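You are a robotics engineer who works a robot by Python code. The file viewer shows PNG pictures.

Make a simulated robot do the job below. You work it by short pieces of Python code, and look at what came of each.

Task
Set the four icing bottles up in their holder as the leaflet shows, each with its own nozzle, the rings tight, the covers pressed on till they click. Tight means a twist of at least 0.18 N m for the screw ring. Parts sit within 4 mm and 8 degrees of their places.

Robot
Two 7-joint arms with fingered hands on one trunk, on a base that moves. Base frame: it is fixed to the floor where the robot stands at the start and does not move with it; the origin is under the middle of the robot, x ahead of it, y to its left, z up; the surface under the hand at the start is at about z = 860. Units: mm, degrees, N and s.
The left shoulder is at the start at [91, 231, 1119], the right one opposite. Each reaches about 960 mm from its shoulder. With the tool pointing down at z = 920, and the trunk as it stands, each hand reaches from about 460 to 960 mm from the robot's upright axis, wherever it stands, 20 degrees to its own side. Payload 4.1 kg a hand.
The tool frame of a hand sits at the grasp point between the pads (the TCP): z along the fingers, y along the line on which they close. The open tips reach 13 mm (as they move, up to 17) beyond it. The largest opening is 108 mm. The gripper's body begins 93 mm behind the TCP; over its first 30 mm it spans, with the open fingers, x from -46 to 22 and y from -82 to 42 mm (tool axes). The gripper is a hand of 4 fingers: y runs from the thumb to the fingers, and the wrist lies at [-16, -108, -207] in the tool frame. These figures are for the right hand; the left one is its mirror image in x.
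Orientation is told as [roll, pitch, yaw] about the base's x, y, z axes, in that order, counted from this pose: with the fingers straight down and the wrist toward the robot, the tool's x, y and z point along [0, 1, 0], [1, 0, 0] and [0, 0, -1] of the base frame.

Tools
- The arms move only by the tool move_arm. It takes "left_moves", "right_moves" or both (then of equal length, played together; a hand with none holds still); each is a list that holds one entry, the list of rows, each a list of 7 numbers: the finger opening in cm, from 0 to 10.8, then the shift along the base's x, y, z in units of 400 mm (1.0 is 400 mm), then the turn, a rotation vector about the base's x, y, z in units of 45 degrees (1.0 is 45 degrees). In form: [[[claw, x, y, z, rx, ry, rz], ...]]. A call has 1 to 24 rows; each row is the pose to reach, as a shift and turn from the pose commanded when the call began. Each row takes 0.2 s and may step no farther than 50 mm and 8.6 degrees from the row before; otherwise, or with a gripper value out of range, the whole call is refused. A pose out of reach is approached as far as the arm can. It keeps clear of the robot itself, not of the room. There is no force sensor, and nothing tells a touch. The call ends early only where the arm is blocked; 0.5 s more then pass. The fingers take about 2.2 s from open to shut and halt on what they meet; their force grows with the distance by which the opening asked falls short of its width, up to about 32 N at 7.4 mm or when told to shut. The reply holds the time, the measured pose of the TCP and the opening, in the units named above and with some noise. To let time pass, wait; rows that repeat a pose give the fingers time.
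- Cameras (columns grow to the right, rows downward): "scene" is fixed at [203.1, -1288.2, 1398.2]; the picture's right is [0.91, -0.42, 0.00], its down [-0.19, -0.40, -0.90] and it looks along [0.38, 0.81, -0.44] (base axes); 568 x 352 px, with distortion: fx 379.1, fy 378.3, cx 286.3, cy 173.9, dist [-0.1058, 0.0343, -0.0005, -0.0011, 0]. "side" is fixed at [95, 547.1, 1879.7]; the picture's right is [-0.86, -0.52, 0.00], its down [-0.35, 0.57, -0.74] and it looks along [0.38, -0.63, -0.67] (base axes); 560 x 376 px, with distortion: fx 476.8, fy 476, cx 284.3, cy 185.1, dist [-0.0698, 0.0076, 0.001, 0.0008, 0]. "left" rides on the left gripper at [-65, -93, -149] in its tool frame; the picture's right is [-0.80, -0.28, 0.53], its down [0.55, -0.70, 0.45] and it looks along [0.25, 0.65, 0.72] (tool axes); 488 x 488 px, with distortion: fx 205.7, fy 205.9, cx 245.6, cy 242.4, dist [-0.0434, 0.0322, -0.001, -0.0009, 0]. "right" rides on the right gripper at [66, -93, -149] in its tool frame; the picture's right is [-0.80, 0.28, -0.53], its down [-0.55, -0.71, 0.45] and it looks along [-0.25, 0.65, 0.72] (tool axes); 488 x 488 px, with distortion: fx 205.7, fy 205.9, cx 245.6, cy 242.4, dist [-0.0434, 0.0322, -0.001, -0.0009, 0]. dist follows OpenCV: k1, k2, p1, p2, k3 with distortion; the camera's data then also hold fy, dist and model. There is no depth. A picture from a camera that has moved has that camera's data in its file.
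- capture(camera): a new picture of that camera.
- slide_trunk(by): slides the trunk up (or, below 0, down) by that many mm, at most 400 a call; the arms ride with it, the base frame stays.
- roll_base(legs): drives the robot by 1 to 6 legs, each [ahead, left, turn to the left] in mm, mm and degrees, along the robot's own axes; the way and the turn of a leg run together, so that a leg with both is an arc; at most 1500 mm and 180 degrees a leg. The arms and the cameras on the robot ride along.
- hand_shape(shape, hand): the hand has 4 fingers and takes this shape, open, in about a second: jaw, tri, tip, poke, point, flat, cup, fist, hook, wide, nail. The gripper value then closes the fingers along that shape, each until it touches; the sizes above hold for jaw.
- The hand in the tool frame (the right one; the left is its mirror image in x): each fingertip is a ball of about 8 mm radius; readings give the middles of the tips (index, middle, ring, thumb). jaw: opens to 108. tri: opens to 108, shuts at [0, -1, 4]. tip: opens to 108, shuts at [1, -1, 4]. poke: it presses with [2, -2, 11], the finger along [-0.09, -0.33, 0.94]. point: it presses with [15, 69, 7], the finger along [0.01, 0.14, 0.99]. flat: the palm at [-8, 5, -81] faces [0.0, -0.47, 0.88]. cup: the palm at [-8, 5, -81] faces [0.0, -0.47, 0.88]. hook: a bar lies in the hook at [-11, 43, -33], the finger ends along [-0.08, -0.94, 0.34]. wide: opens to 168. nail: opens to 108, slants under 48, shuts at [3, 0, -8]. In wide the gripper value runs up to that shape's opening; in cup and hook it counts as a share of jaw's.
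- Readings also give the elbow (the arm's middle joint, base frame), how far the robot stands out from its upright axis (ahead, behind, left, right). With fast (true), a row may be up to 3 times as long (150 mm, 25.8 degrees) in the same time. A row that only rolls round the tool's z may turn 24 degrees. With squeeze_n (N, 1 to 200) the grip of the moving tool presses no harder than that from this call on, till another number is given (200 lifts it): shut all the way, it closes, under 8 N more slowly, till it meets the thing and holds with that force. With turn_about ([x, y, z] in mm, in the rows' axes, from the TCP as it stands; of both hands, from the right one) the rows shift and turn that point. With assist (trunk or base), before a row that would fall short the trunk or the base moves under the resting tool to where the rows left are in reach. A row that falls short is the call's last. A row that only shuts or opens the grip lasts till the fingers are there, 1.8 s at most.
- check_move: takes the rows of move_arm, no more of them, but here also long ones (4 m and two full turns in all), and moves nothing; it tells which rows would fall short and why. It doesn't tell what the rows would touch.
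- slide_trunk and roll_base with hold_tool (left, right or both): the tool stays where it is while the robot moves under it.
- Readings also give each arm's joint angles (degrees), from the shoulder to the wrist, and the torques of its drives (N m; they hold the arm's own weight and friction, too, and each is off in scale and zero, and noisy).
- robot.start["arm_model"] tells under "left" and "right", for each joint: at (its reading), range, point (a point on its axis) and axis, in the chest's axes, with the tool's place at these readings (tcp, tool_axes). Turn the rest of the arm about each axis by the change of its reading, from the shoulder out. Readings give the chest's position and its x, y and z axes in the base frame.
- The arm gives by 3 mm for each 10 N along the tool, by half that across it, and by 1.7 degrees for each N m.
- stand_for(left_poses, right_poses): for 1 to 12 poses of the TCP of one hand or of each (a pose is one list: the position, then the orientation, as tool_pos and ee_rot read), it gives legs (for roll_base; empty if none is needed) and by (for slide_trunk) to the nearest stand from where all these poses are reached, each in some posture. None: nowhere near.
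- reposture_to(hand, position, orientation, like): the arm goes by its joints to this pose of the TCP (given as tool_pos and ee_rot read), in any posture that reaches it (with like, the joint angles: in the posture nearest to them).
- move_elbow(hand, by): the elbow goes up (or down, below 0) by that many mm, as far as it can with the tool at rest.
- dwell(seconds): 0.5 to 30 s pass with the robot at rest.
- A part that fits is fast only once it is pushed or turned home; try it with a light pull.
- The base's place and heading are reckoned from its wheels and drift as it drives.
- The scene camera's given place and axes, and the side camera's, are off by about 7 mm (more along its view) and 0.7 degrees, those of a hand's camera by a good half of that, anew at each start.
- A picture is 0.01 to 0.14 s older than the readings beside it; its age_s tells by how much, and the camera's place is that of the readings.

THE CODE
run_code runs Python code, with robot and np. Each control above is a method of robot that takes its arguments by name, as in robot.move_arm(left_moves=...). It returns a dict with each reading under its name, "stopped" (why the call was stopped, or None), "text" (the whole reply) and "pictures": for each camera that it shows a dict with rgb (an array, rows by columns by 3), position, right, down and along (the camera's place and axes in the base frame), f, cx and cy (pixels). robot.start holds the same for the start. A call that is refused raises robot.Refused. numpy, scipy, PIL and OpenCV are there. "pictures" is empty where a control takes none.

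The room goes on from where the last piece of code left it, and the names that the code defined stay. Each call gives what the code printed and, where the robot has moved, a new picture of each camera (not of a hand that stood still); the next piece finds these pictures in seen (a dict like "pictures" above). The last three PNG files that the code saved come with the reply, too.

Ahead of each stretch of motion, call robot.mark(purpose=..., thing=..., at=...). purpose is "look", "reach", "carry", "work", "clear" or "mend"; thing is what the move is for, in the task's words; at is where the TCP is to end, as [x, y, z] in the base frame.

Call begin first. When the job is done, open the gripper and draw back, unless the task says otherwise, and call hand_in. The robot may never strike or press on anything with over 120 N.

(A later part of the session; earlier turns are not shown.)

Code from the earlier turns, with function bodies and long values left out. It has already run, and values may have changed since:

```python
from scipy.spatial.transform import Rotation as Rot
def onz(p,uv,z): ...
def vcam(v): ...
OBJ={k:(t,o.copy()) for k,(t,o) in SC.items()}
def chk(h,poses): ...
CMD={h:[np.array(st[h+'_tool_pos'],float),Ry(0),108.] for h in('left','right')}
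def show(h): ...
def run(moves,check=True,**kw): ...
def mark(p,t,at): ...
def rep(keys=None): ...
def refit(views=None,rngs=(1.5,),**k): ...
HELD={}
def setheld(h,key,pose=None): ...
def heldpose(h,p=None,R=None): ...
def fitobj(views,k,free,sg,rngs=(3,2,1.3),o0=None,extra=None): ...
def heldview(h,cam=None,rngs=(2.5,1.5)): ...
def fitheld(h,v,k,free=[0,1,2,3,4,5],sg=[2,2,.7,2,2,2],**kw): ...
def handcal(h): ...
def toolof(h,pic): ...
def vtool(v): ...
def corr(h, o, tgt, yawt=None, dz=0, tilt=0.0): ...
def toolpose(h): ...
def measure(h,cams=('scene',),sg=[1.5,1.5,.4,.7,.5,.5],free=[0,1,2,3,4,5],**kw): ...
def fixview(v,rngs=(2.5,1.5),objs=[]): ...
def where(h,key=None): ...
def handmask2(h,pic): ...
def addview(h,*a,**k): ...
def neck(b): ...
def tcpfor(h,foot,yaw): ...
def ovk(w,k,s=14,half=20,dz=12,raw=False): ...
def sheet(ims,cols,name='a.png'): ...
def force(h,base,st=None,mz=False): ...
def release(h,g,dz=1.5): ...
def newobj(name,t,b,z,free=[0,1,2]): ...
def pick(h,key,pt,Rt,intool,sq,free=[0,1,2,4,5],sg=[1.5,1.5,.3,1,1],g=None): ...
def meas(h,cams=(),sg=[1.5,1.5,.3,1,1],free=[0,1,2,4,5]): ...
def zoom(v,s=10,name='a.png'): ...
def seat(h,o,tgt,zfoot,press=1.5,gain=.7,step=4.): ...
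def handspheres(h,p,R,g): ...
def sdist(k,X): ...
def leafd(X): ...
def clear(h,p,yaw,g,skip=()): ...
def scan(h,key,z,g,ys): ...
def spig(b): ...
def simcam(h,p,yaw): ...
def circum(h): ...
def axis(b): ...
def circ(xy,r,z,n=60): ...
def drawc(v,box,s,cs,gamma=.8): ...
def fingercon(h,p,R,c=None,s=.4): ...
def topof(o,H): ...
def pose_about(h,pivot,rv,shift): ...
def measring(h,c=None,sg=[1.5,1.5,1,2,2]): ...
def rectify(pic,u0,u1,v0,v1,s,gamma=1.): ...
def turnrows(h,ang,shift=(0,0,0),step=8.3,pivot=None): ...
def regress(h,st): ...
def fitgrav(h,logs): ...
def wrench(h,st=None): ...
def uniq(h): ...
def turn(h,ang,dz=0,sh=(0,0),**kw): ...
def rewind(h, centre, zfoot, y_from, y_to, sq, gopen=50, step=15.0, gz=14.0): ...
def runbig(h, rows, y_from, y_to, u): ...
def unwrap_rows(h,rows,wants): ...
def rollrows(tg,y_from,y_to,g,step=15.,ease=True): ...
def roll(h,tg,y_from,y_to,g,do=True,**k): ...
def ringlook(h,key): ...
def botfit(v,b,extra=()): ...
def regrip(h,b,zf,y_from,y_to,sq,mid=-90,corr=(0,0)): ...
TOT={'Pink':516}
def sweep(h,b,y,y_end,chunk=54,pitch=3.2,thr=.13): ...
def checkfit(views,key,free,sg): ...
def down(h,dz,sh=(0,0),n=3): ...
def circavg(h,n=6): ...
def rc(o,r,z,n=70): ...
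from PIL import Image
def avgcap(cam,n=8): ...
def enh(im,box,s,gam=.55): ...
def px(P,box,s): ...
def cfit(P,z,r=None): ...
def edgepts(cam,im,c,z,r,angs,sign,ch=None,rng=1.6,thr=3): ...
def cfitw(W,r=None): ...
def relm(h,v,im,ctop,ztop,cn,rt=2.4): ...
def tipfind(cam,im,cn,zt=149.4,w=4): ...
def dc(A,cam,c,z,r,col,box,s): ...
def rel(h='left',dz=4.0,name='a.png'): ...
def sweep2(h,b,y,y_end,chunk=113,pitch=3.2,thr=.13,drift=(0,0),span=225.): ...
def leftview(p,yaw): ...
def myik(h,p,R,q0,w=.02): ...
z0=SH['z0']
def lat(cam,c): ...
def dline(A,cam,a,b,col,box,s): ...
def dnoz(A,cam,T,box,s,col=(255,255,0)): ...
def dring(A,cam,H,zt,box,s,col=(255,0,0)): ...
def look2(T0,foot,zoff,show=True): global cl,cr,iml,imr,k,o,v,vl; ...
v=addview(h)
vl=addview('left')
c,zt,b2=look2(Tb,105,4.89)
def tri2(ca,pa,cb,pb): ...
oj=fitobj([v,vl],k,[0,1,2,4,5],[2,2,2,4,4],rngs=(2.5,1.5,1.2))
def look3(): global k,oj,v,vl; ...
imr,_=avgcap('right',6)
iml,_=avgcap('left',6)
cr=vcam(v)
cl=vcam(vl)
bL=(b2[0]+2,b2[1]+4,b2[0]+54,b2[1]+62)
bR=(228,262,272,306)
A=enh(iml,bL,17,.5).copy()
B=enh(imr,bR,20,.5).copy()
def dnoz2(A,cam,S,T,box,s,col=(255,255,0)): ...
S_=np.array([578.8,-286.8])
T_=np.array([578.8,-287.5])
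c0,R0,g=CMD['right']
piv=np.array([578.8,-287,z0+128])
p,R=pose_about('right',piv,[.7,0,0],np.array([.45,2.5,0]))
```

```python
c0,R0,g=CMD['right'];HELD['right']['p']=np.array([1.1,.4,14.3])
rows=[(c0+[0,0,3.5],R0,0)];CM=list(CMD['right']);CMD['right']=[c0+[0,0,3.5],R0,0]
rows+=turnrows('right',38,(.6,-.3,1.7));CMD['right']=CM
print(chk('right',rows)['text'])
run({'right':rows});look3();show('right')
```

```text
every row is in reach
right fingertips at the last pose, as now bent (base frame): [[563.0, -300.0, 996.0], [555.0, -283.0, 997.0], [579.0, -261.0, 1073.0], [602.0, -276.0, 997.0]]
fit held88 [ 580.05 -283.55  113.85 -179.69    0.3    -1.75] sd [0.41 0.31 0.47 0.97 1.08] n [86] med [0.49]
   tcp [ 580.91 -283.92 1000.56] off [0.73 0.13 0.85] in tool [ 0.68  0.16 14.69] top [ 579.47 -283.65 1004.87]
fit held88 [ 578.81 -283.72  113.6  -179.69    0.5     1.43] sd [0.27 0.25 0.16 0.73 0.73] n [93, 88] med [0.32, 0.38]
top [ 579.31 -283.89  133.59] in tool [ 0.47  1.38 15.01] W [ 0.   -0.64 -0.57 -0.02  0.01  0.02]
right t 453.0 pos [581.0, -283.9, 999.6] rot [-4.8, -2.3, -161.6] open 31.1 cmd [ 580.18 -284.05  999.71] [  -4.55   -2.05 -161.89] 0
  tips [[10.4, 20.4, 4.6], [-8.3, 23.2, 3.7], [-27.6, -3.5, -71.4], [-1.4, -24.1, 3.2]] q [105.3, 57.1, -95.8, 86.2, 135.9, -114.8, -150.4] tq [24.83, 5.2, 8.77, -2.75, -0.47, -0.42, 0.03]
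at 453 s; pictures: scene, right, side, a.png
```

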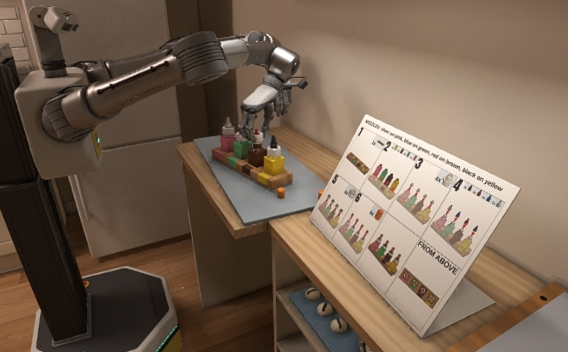

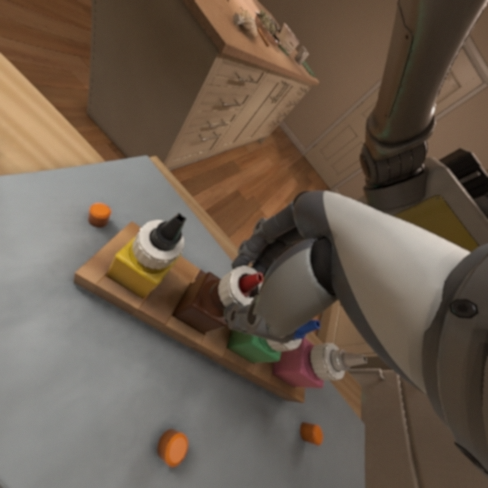

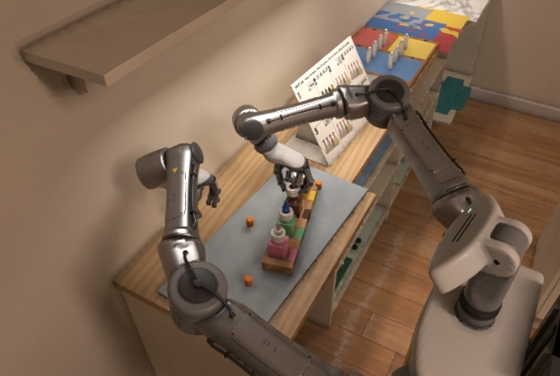

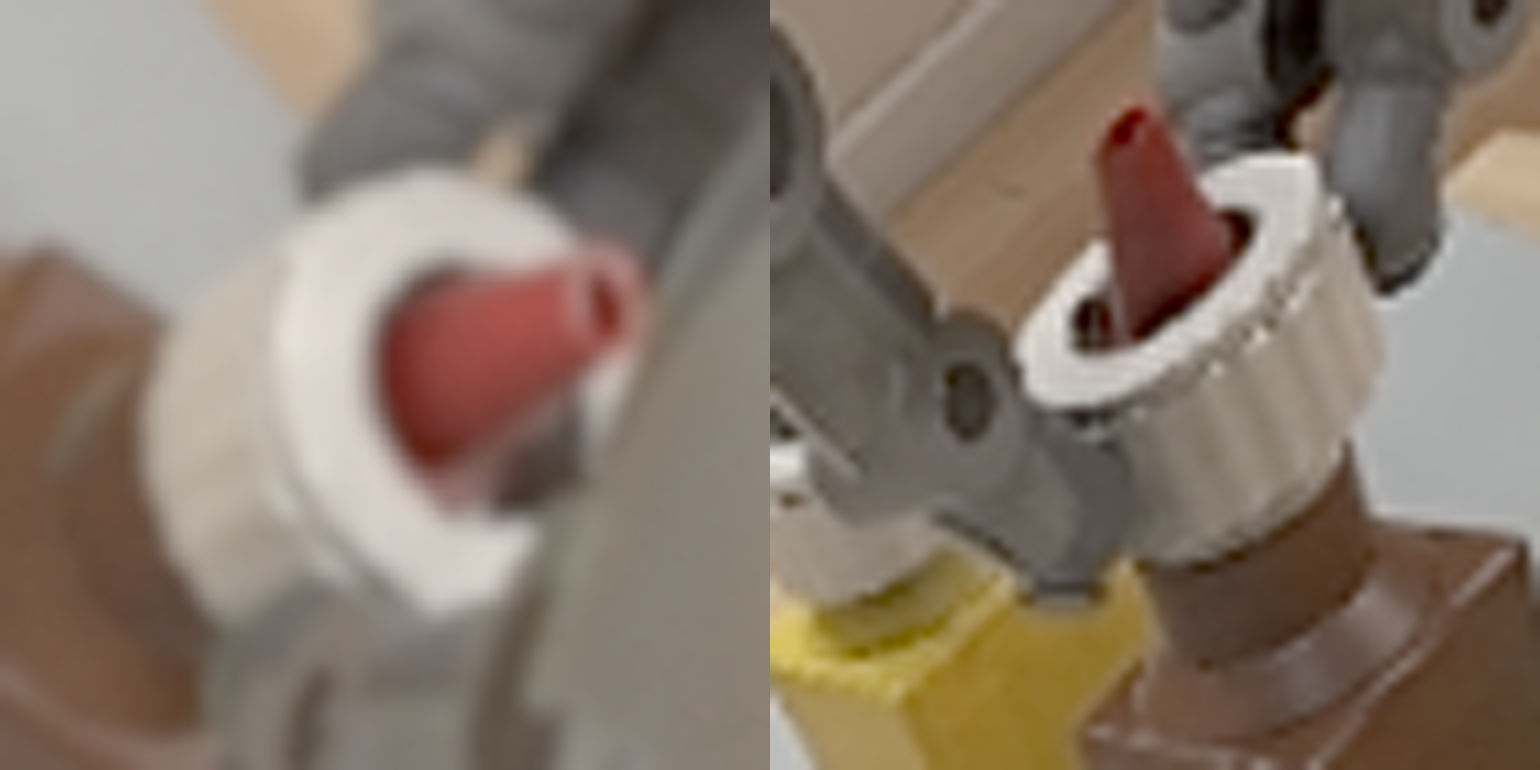

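```python
imr,_=avgcap('right',6);iml,_=avgcap('left',6);cr=vcam(v);cl=vcam(vl);bb=(b2[0]-8,b2[1])
print('tip',tri2(cr,px((603,298),(205,250),11),cl,px((354,132),bb,11)),onz(cr,px((603,298),(205,250),11),z0+149.4))
c=topof(oj,20)[:2];zt=133.6;dr,lr=lat(cr,c);a0=np.degrees(np.arctan2(dr[1],dr[0]))
for _ in range(3): Hh_=cfitw(edgepts(cr,imr,c,z0+zt,10.8,a0+np.arange(57,304,6),1,thr=6));c=Hh_[0][:2]
print('hole',Hh_,dr,lr)
T_=onz(cr,px((603,298),(205,250),11),z0+149.4)[:2];S_=T_
A=enh(iml,bL,17,.5).copy();B=enh(imr,bR,20,.5).copy();Image.fromarray(A).save('a.png')
dnoz2(A,cl,S_,T_,bL,17);dnoz2(B,cr,S_,T_,bR,20);dring(A,cl,c,zt,bL,17);dring(B,cr,c,zt,bR,20)
dc(A,cl,axis('Brown'),z0+106.4,13.8,(0,255,255),bL,17);dc(A,cl,axis('Brown'),z0+109.3,13.4,(255,0,255),bL,17)
Image.fromarray(A).save('b.png');Image.fromarray(B).save('c.png')
```

```text
tip (array([ 577.41, -285.32,  149.04]), np.float64(0.6144883426514964), np.float64(0.5521800815087329)) [ 577.04 -285.35 1021.43]
hole (array([ 579.09, -283.79,   10.89]), np.float64(0.13288714451373806), 41) [-0.93  0.36] [0.36 0.93]
at 453 s; pictures: a.png, b.png, c.png
```

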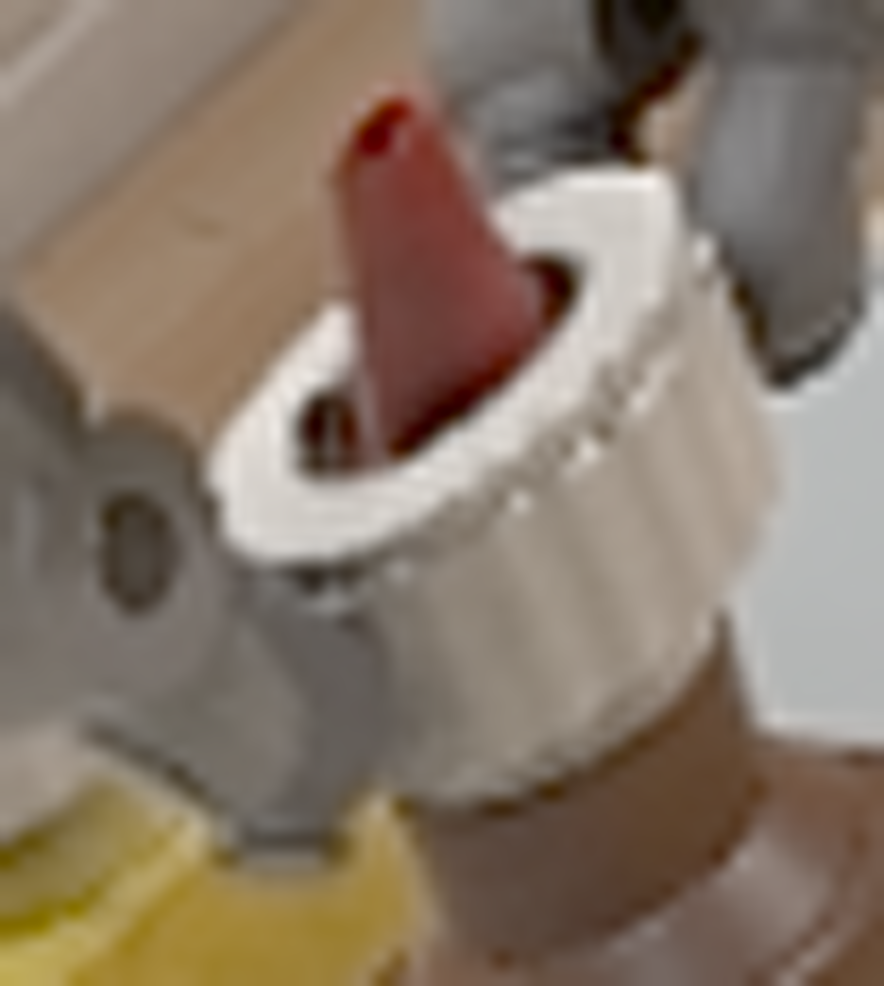

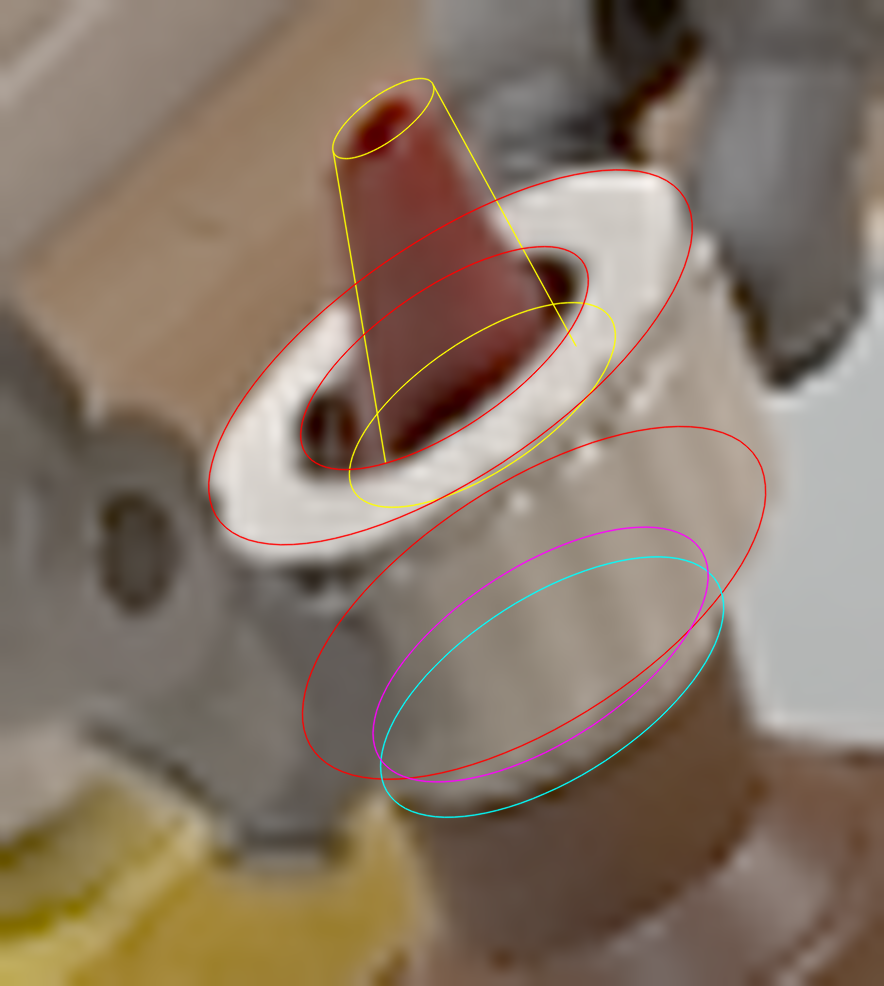

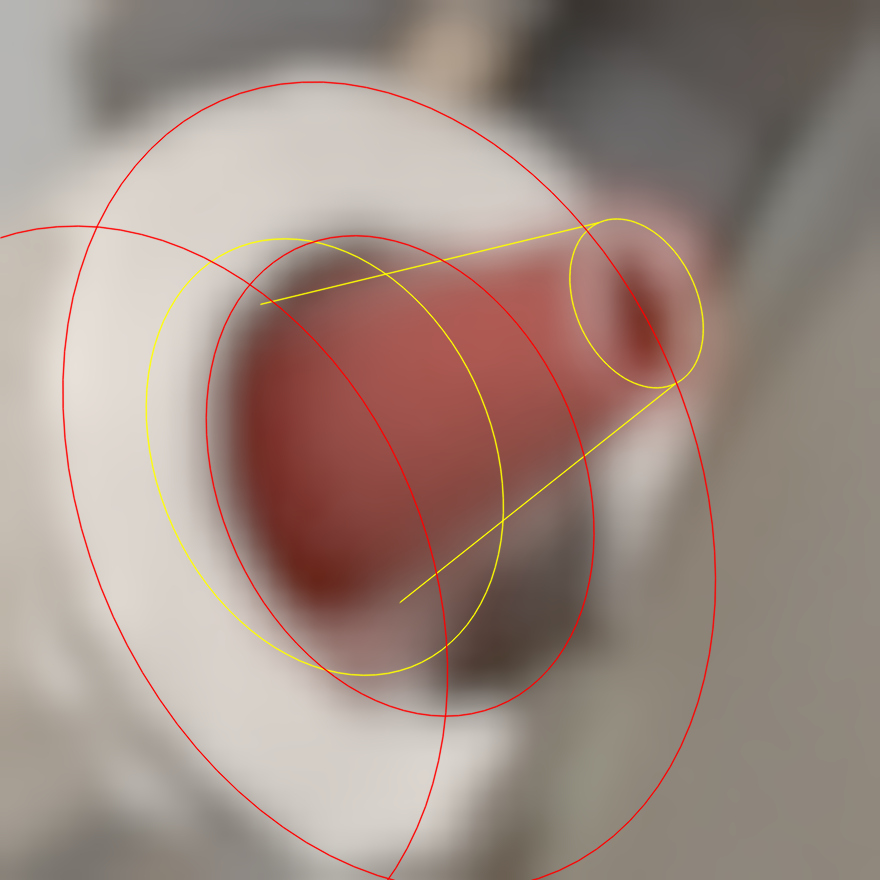

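```python
p,R=pose_about('right',np.array([579.1,-283.8,z0+131]),[0,-1.,0],np.array([-1.35,-1.1,-.8]))
run({'right':[(p,R,0)]},check=False);look3()
def close2(Tpx=None):
    global imr,iml,cr,cl
    imr,_=avgcap('right',5);iml,_=avgcap('left',5);cr=vcam(v);cl=vcam(vl)
    c=topof(oj,20)[:2];zt=topof(oj,20)[2]-z0;dr,lr=lat(cr,c);a0=np.degrees(np.arctan2(dr[1],dr[0]))
    for _ in range(3): Hh_=cfitw(edgepts(cr,imr,c,z0+zt,10.8,a0+np.arange(57,304,6),1,thr=6));c=Hh_[0][:2]
    A=enh(iml,(bL[0]+8,bL[1],bL[0]+48,bL[1]+40),19,.6).copy();B=enh(imr,(232,264,272,304),19,.6).copy()
    dnoz2(B,cr,c,c,(232,264),19);dc(B,cr,c,z0+zt,10.9,(255,0,0),(232,264),19)
    c2=topof(oj,20)[:2];dnoz2(A,cl,c2,c2,(bL[0]+8,bL[1]),19);dc(A,cl,c2,z0+zt,10.9,(255,0,0),(bL[0]+8,bL[1]),19)
    Image.fromarray(np.hstack([B,A])).save('a.png');print('hole',c,c2,zt)
close2()
```

```text
fit held89 [ 578.26 -284.22  113.07 -179.82    0.88   -1.19] sd [0.41 0.33 0.49 1.02 1.04] n [92] med [0.5]
   tcp [ 579.3  -284.81  999.66] off [0.4  0.34 0.73] in tool [ 0.26  0.41 14.6 ] top [ 577.87 -284.51 1004.09]
fit held89 [ 577.45 -284.63  113.58 -179.82    0.89    1.41] sd [0.23 0.25 0.14 0.69 0.65] n [93, 91] med [0.36, 0.23]
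top [ 577.95 -284.94  133.57] in tool [ 0.36  1.32 14.1 ] W [ 0.62 -0.65 -0.36 -0.01 -0.01 -0.05]
hole [ 578.41 -284.91] [ 577.95 -284.94] 133.571263733779
at 454 s; pictures: scene, side, a.png
```

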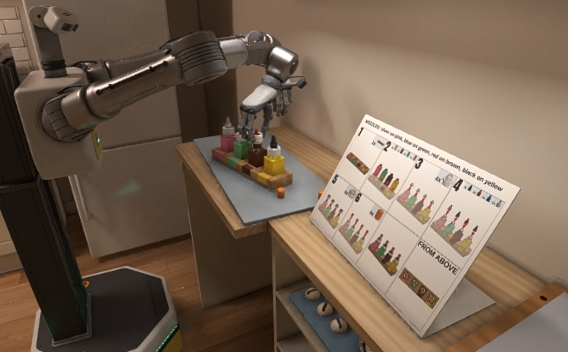

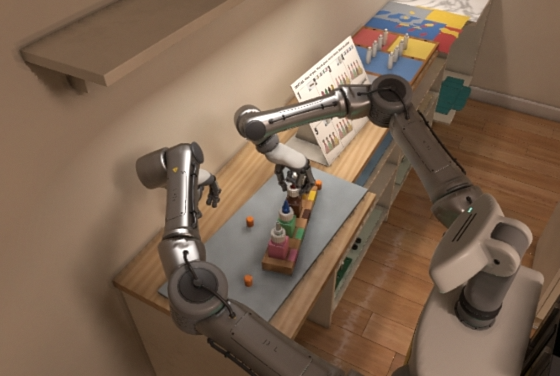

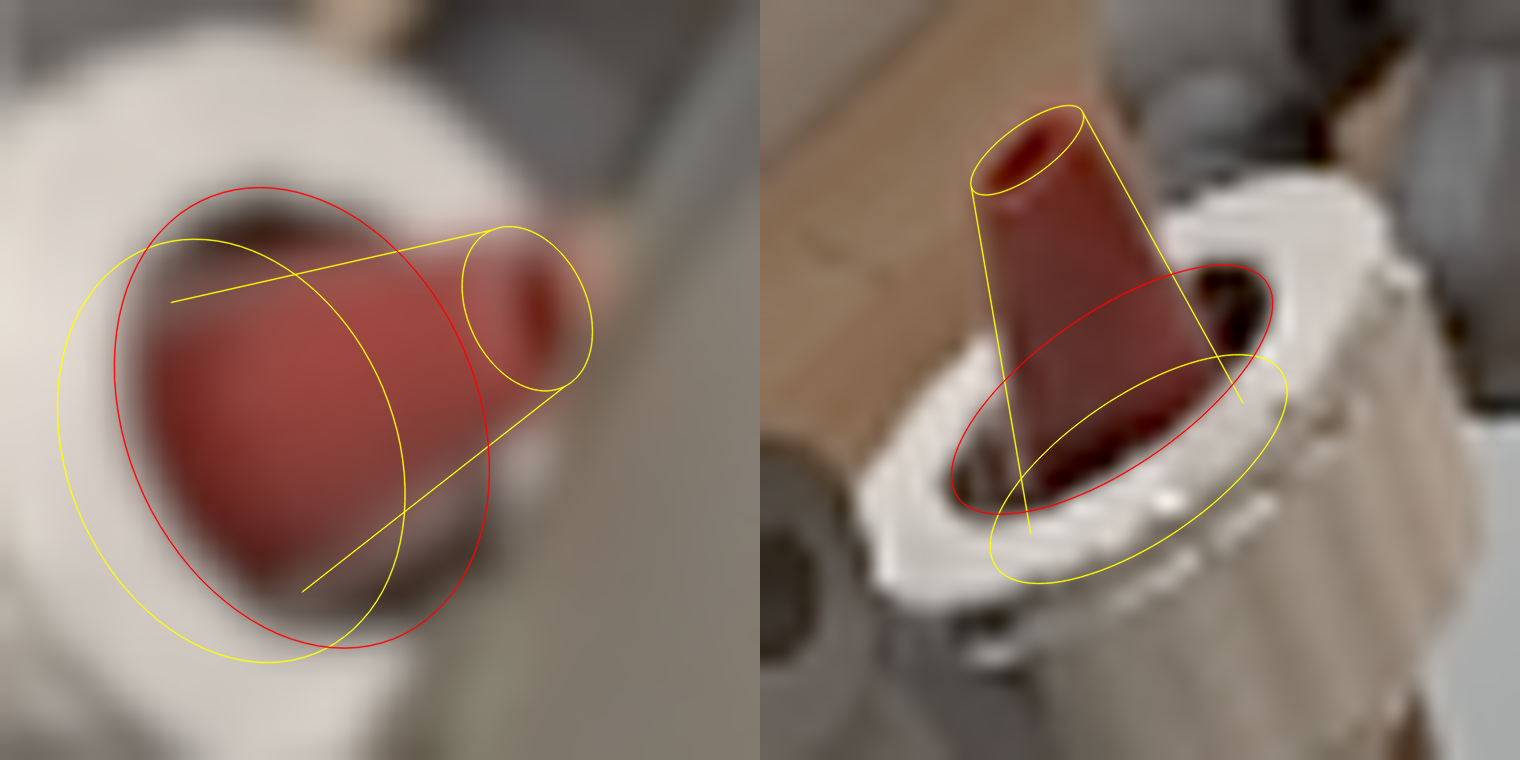

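```python
c0,R0,g=CMD['right'];run({'right':[(c0+[-.1,0,-1.7],R0,0)]},check=False);look3();close2()
```

```text
fit held90 [ 577.5  -284.36  110.77 -179.84    1.56   -0.94] sd [0.4  0.33 0.5  1.   1.04] n [94] med [0.5]
   tcp [ 578.44 -285.02  996.99] off [-0.36  0.13 -0.24] in tool [ 0.18  0.37 14.23] top [ 577.19 -284.88 1001.79]
fit held90 [ 576.79 -285.02  110.94 -179.84    0.39    1.41] sd [0.24 0.25 0.15 0.7  0.67] n [94, 92] med [0.34, 0.28]
top [ 577.28 -285.15  130.94] in tool [ 0.57  1.26 14.04] W [ 0.44 -0.66 -0.4  -0.02 -0.   -0.01]
hole [ 577.3  -285.06] [ 577.28 -285.15] 130.93668199038962
at 454 s; pictures: scene, side, a.png
```

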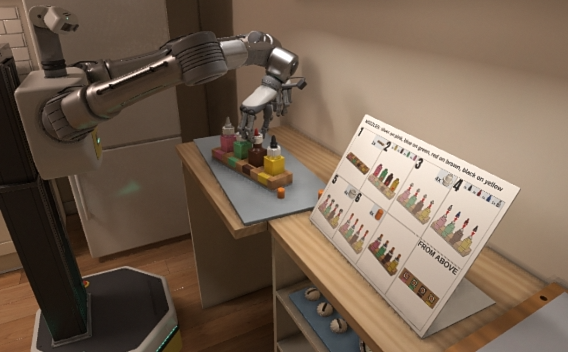

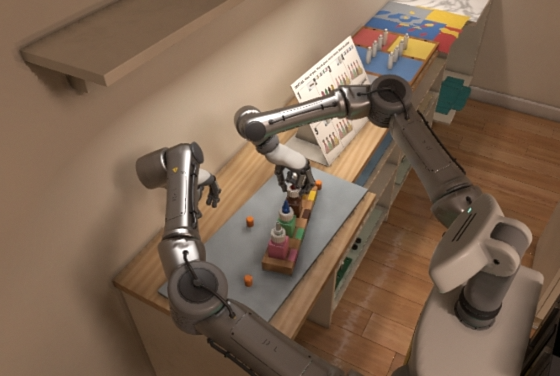

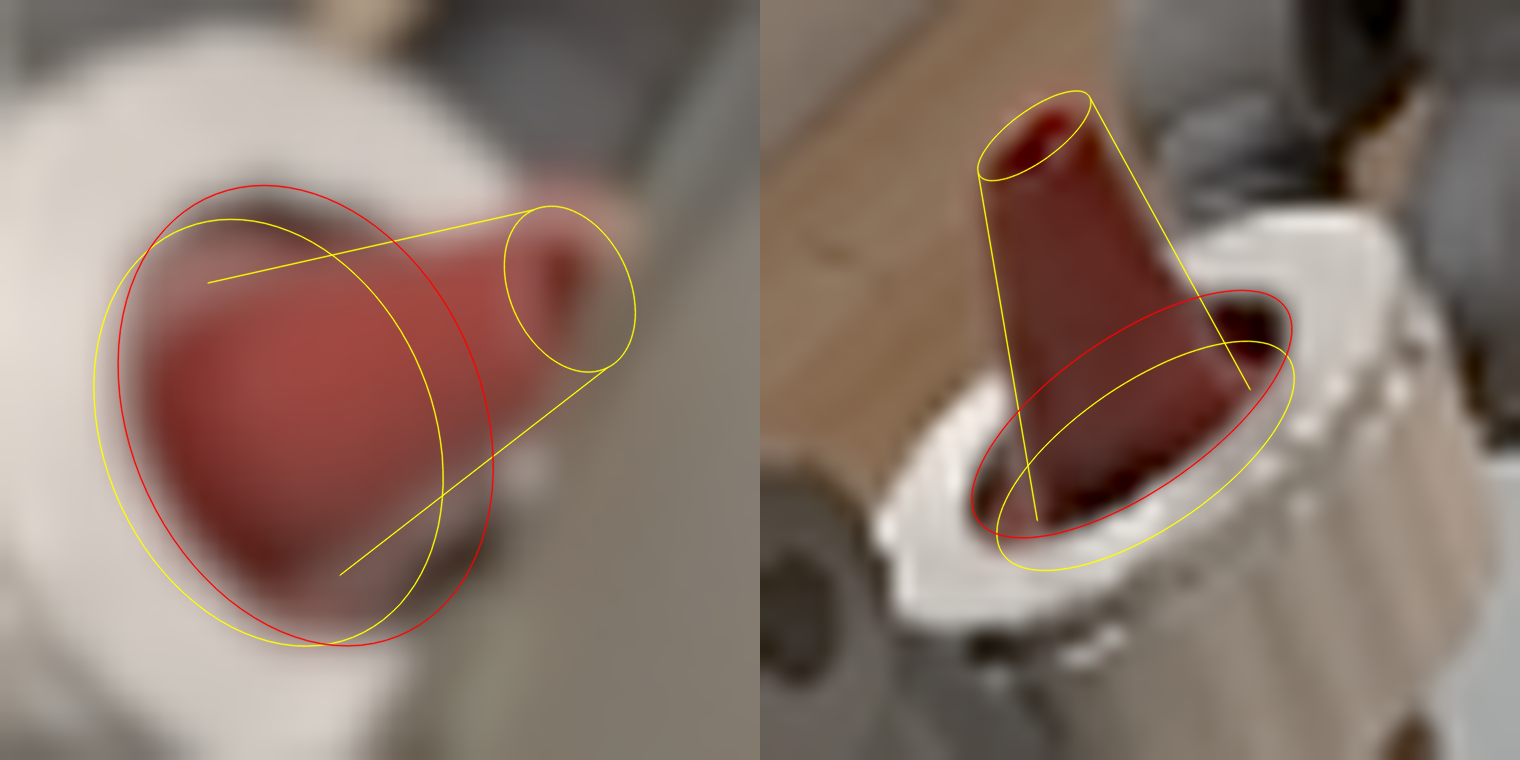

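```python
c0,R0,g=CMD['right'];run({'right':[(c0+[.45,.1,-.6],R0,0),(c0+[.55,.15,-1.9],R0,0)]},check=False);look3()
```

```text
fit held91 [ 579.17 -283.54  109.06 -179.79    1.13    0.03] sd [0.41 0.29 0.53 0.93 1.06] n [91] med [0.38]
   tcp [ 580.26 -284.05  995.45] off [0.92 0.95 0.12] in tool [ 0.28  0.5  14.4 ] top [ 579.18 -283.91 1000.08]
fit held91 [ 578.51 -283.82  109.03 -179.79    0.85    1.57] sd [0.25 0.25 0.16 0.71 0.68] n [90, 91] med [0.24, 0.28]
top [ 579.06 -284.11  129.02] in tool [ 0.34  1.2  14.44] W [ 0.22 -0.59 -0.32 -0.02  0.01  0.02]
at 455 s; pictures: scene, side, a.png
```

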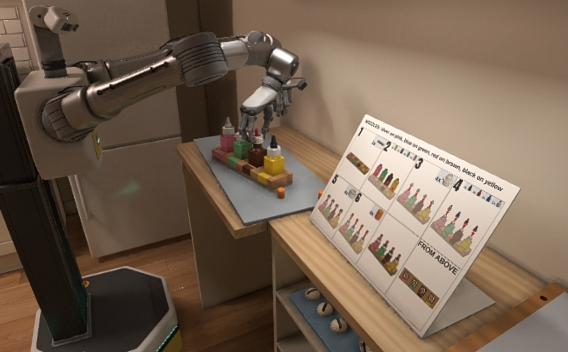

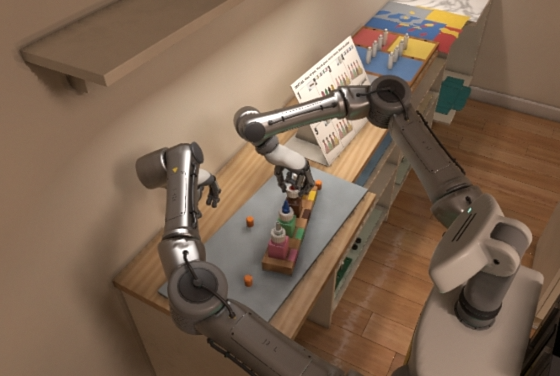

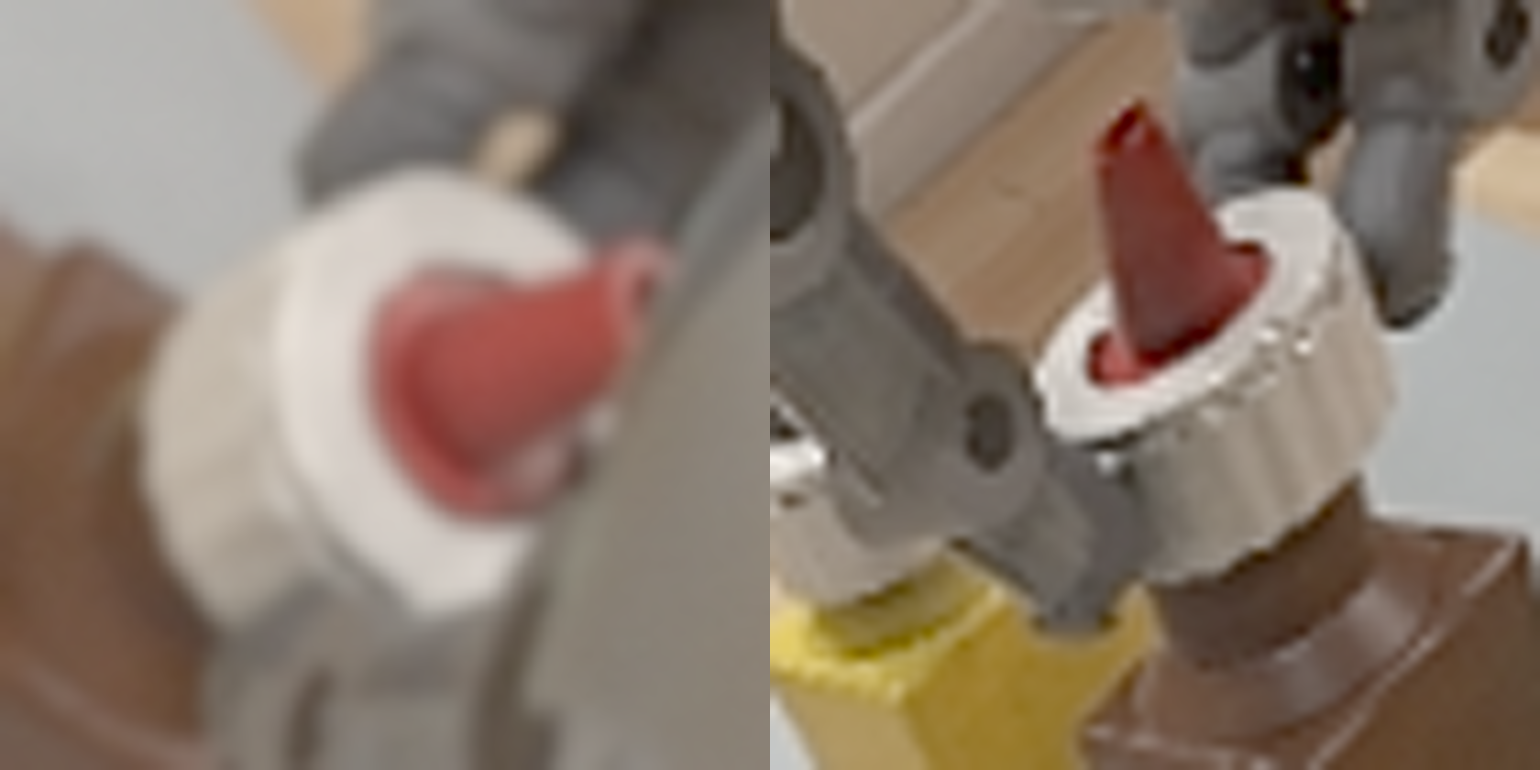

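```python
mark('work','screw ring (brown bottle)',[580,-284,991]);TOT['Brown']=0
rows=turnrows('right',-20,(.2,-.3,-4.7),step=6.5)
rows=[(p,Rot.from_rotvec(np.array([-.5,-.8,0])*(i+1)/len(rows),degrees=True).as_matrix()@R,g) for i,(p,R,g) in enumerate(rows)]
run({'right':rows},check=False);look3()
```

```text
fit held92 [ 578.67 -286.6   103.67  160.     -1.11   -1.28] sd [0.41 0.32 0.54 1.   1.26] n [73] med [0.49]
   tcp [ 579.51 -287.17  990.48] off [ 0.15 -1.32 -0.14] in tool [ 0.51  0.8  14.79] top [ 578.25 -286.23  994.69]
fit held92 [ 578.   -287.02  103.3   160.     -2.31   -0.37] sd [0.26 0.27 0.19 0.82 0.93] n [74, 75] med [0.34, 0.27]
top [ 577.88 -286.21  123.29] in tool [ 0.98  1.44 15.13] W [-0.03 -0.3  -2.33 -0.03 -0.   -0.05]
at 457 s; pictures: scene, right, side, a.png
```

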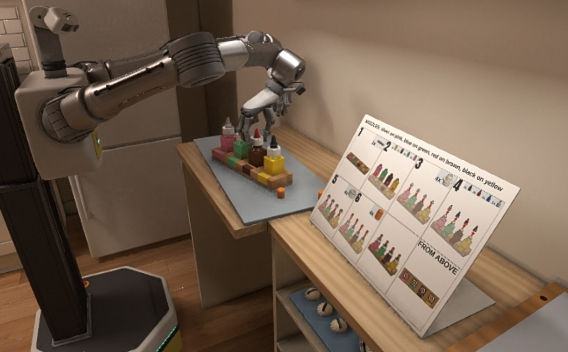

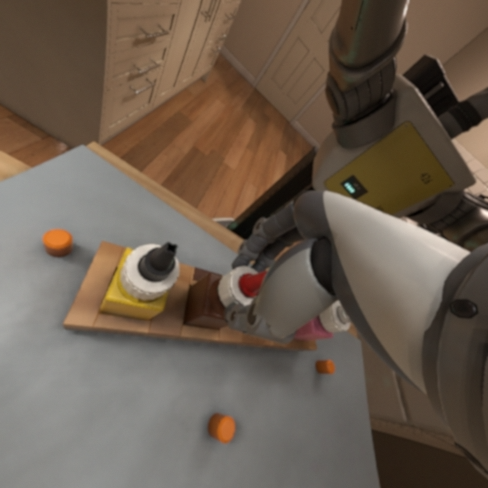

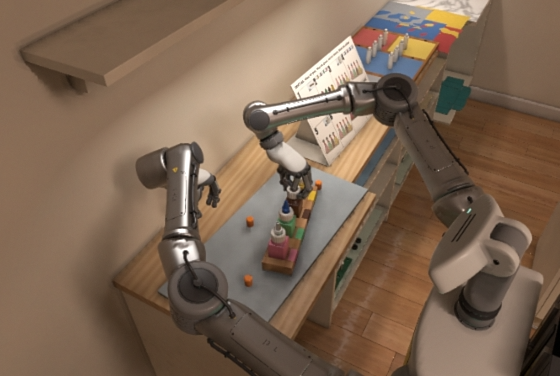

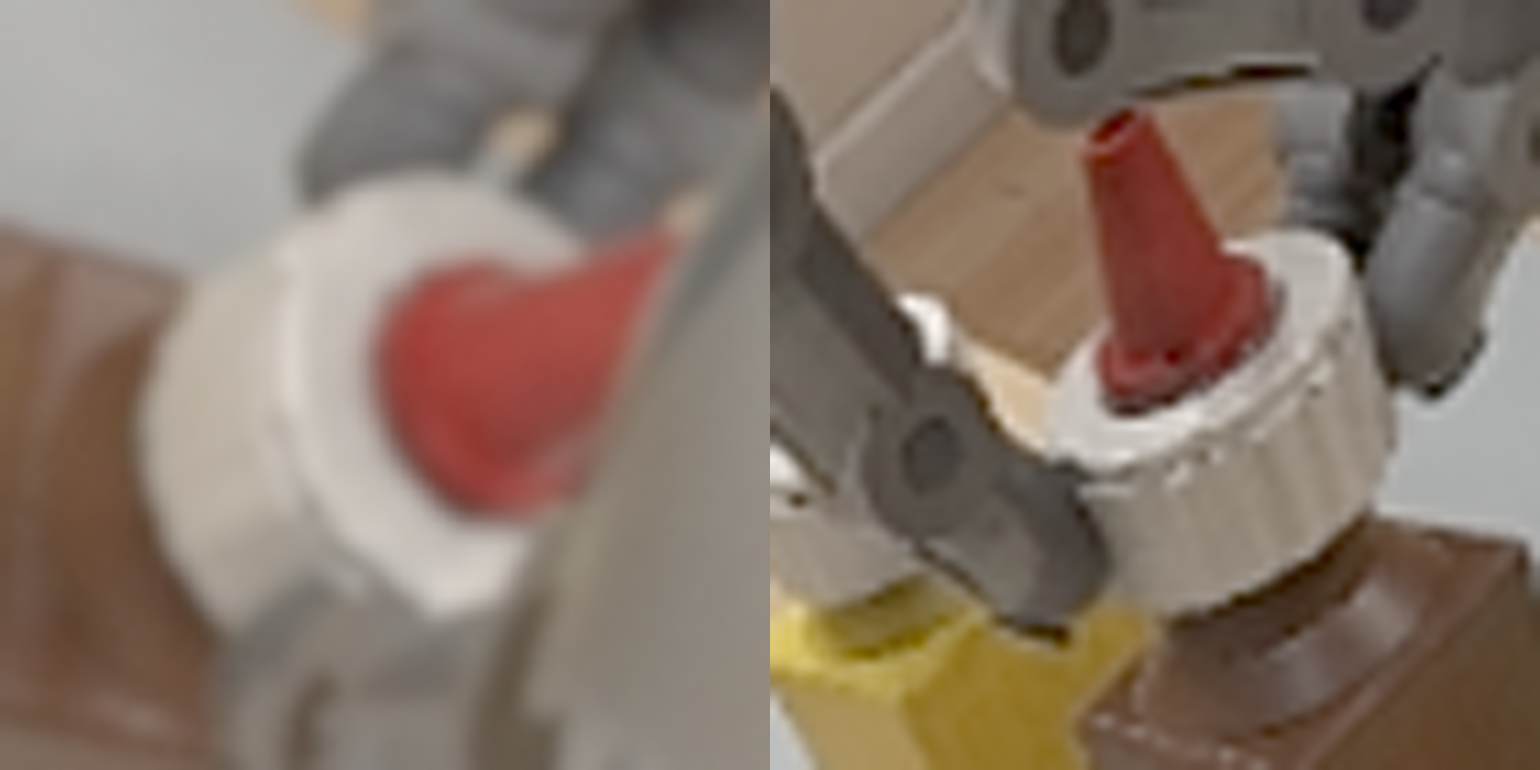

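```python
SL=handspheres('left',CMD['left'][0],CMD['left'][1],34)
def hh(pR,RR):
    SR=handspheres('right',pR,RR,30)
    a=np.array(SL[0] if isinstance(SL,tuple) else SL);b=np.array(SR[0] if isinstance(SR,tuple) else SR)
    if isinstance(SL,tuple): ra,rb=np.array(SL[1]),np.array(SR[1])
    else: ra,rb=a[:,3],b[:,3]
    return (np.linalg.norm(a[:,None,:3]-b[None,:,:3],axis=2)-ra[:,None]-rb[None]).min()
print([(a,round(hh(CMD['right'][0],Rot.from_euler('z',a-178,degrees=True).as_matrix()@CMD['right'][1]))) for a in (178,0,-60,-80,-95,-110,-120)])
HELD['right']['p']=np.array([.8,1.2,14.8]);TOT['Brown']=10
w=turn('right',-68,-1.4,(.9,1.8));TOT['Brown']+=68
w=turn('right',-110,-1.0);TOT['Brown']+=110
v,k,o=measring('right')
```

```text
[(178, 138), (0, 158), (-60, 104), (-80, 75), (-95, 68), (-110, 75), (-120, 84)]
yaw 110.3 pos [580.5, -285.9, 990.2] cmd [ 579.27 -285.08  989.23] open 31.3 tips [[10.4, 20.4, 4.6], [-8.9, 21.7, 2.7], [-2.0, -23.4, 2.6]] W [-1.64 -1.01  0.4  -0.07] q [108.1, 76.0, -102.3, 96.3, 150.4, -71.2, -84.4]
yaw 0.3 pos [577.5, -283.3, 988.7] cmd [ 577.73 -283.66  988.23] open 29.9 tips [[10.4, 20.4, 4.6], [-8.9, 23.7, 4.3], [-1.1, -24.4, 3.0]] W [2.3  0.85 0.1  0.01] q [121.1, 84.0, -122.6, 136.1, 60.4, -55.7, 83.9]
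fit held93 [ 577.86 -283.8   101.88  -17.86    3.41    1.39] sd [0.42 0.35 0.54 1.19 1.17] n [74] med [0.45]
   tcp [ 577.01 -283.36  989.98] off [-0.72  0.3   1.76] in tool [ 0.57  0.77 16.08] top [ 578.32 -284.93  992.87]
at 462 s; pictures: scene, right, side
```

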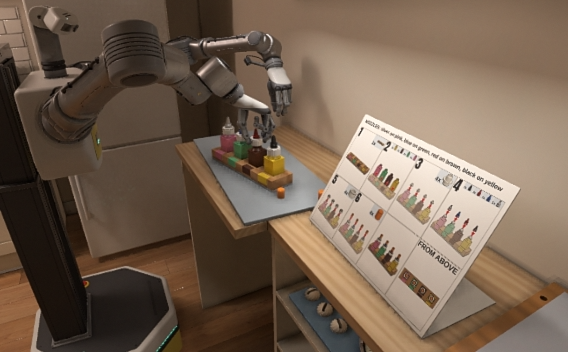

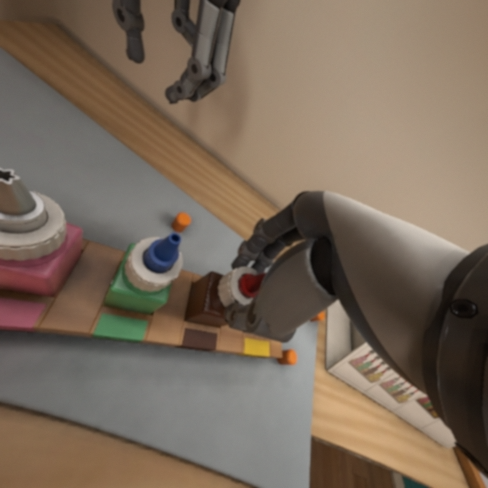

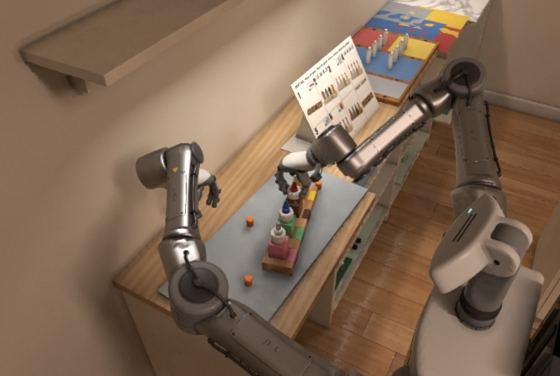

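```python
w=turn('right',-103,-1.0,(1.2,-.3));TOT['Brown']+=103
OBJ['Brown'][1][:2]=[579.4,-284.3]
zf=104.2-3*TOT['Brown']/360
v=regrip('right','Brown',zf,-103,188,16,mid=40,corr=(-.5,0));print(OBJ['RingB'][1],zf)
y,w=sweep2('right','Brown',188,-104,chunk=146,thr=.16)
v,k,o=measring('right')
```

```text
yaw -102.9 pos [579.5, -284.6, 987.8] cmd [ 580.44 -283.72  987.23] open 30.1 tips [[10.4, 20.4, 4.6], [-8.9, 23.7, 4.3], [-1.1, -24.4, 3.0]] W [ 2.65 -1.13  2.38 -0.02] q [122.5, 55.4, -118.7, 110.1, 112.7, -96.7, 162.7]
fit RingB [ 579.93 -285.03  102.39    0.      0.      0.  ] sd [0.44 0.24 0.81] n [102] med [0.39]
tcp [ 578.1  -282.93  989.44] ring in tool [ 2.43 -1.49 15.01]
[-0.66 -0.11 -0.24  0.02  0.    0.02] (array([-1.59, -1.73]), np.float64(24.67760442912072))
[ 579.93 -285.03  102.39    0.      0.      0.  ] 101.775
yaw 41.9 pos [579.7, -283.5, 987.8] cmd [ 581.25 -282.96  986.81] open 29.2 tips [[10.3, 19.9, 5.2], [-10.2, 21.4, 4.3], [-1.8, -26.6, 2.8]] W [ 0.49  0.23 -2.55 -0.06] q [125.8, 86.2, -126.6, 125.6, 101.3, -31.0, 12.6]
yaw -104.2 pos [579.8, -286.1, 985.7] cmd [ 581.7  -285.16  985.51] open 29.5 tips [[10.3, 19.9, 5.2], [-8.5, 20.4, 3.4], [-1.8, -26.6, 2.8]] W [ 0.44 -2.27  0.27  0.08] q [123.2, 55.8, -119.3, 112.6, 110.8, -95.3, 167.3]
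total 583 yaw -104
fit held94 [ 582.27 -282.96   99.47   67.67    2.17    0.58] sd [0.41 0.44 0.61 1.21 1.15] n [58] med [0.36]
   tcp [ 580.93 -285.01  985.7 ] off [-0.76  0.15  0.19] in tool [ 0.86 -2.34 14.19] top [ 582.46 -283.68  990.49]
at 482 s; pictures: scene, right, side
```

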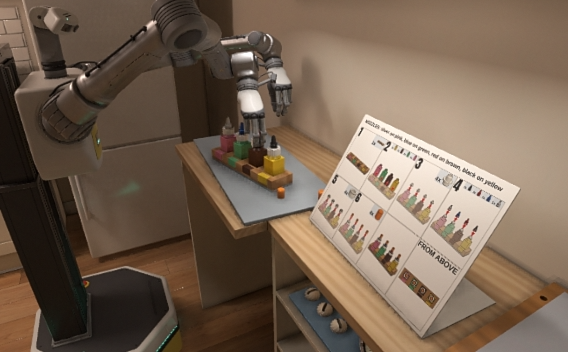

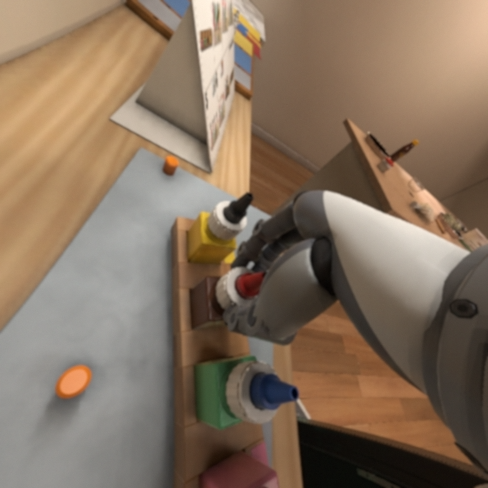

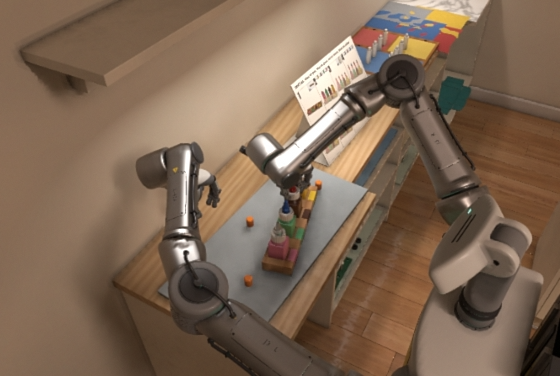

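```python
zf=104.2-3*TOT['Brown']/360
v=regrip('right','Brown',zf,-104,188,16,mid=40,corr=(-.3,-.6));print(OBJ['RingB'][1],zf)
y,w=sweep2('right','Brown',188,-104,chunk=146,thr=.16)
if w[5]<.16:
    zf=104.2-3*TOT['Brown']/360
    v=regrip('right','Brown',zf,-104,188,24,mid=40,corr=(-.3,-.6));print(OBJ['RingB'][1],zf)
    y,w=sweep2('right','Brown',188,18,chunk=170,thr=.15)
    if w[5]<.15: y,w=sweep2('right','Brown',y,-100,chunk=24,pitch=2.5,thr=.17)
v,k,o=measring('right')
```

```text
fit RingB [ 579.86 -286.57   99.95    0.      0.      0.  ] sd [0.49 0.25 0.84] n [92] med [0.5]
tcp [ 580.34 -284.8   986.73] ring in tool [ 1.76  0.66 14.75]
[-0.43 -0.11 -1.29 -0.01  0.    0.05] (array([-2.6 , -1.91]), np.float64(24.615917833828327))
[ 579.86 -286.57   99.95    0.      0.      0.  ] 99.34166666666667
yaw 41.8 pos [579.3, -281.5, 984.6] cmd [ 579.6  -281.85  984.38] open 27.0 tips [[9.0, 18.5, 3.6], [-9.2, 20.9, 3.8], [-1.5, -26.5, 3.0]] W [ 2.11  0.49 -1.38 -0.02] q [125.4, 86.4, -126.5, 126.1, 100.2, -30.8, 13.6]
yaw -104.1 pos [581.0, -285.7, 983.6] cmd [ 580.79 -284.69  983.08] open 27.2 tips [[10.7, 18.9, 4.2], [-9.2, 20.9, 3.8], [-1.5, -26.5, 3.0]] W [ 0.33 -1.2  -0.44  0.02] q [122.8, 56.0, -119.2, 112.9, 110.5, -95.1, 167.5]
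total 875 yaw -104
fit RingB [ 580.03 -287.22   97.48    0.      0.      0.  ] sd [0.49 0.25 0.83] n [98] med [0.51]
tcp [ 580.34 -284.84  983.98] ring in tool [ 2.49  0.59 14.44]
[-0.47 -0.09 -0.61  0.   -0.   -0.01] (array([-0.83,  0.14]), np.float64(23.571380705749043))
[ 580.03 -287.22   97.48    0.      0.      0.  ] 96.90833333333333
yaw 17.9 pos [578.1, -283.8, 983.0] cmd [ 578.73 -284.29  981.73] open 26.2 tips [[10.4, 20.9, 3.7], [-8.5, 21.2, 4.4], [-0.8, -24.1, 2.6]] W [1.99 0.65 0.15 0.05] q [118.2, 88.8, -121.2, 133.2, 67.9, -40.8, 60.1]
total 1045 yaw 18
yaw -6.1 pos [579.6, -285.6, 982.5] cmd [ 578.9  -284.24  981.56] open 26.3 tips [[10.4, 20.9, 3.7], [-8.5, 21.2, 4.4], [-0.8, -24.1, 2.6]] W [2.67 0.07 1.64 0.03] q [118.5, 84.5, -121.0, 136.3, 59.2, -56.9, 91.3]
yaw -30.2 pos [578.9, -285.1, 980.5] cmd [ 579.08 -284.27  981.4 ] open 26.2 tips [[10.4, 20.9, 3.7], [-8.5, 21.2, 4.4], [-0.5, -23.0, 2.8]] W [3.03 0.76 2.33 0.02] q [119.9, 77.0, -120.2, 135.8, 64.9, -72.4, 115.2]
yaw -53.7 pos [578.9, -285.8, 980.9] cmd [ 579.23 -284.36  981.23] open 26.2 tips [[10.4, 20.9, 3.7], [-9.4, 21.7, 3.5], [-0.8, -23.8, 3.8]] W [ 3.09 -0.14  0.88  0.16] q [121.6, 69.3, -119.1, 132.0, 77.5, -83.4, 135.3]
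yaw -77.3 pos [578.9, -285.9, 980.6] cmd [ 579.32 -284.51  981.06] open 26.4 tips [[10.4, 20.9, 3.7], [-7.9, 22.2, 4.4], [-0.8, -23.8, 3.8]] W [ 2.08 -3.13  0.52  0.56] q [121.4, 62.7, -117.0, 124.4, 92.7, -91.2, 151.9]
total 1141 yaw -78
fit held95 [ 578.06 -284.07   94.16   94.72    0.43    0.06] sd [0.46 0.48 0.7  1.78 1.69] n [39] med [0.5]
   tcp [ 578.28 -284.49  981.29] off [-1.04  0.01  0.23] in tool [-0.07 -0.44 15.1 ] top [ 578.07 -284.21  985.19]
at 516 s; pictures: scene, right, side
```

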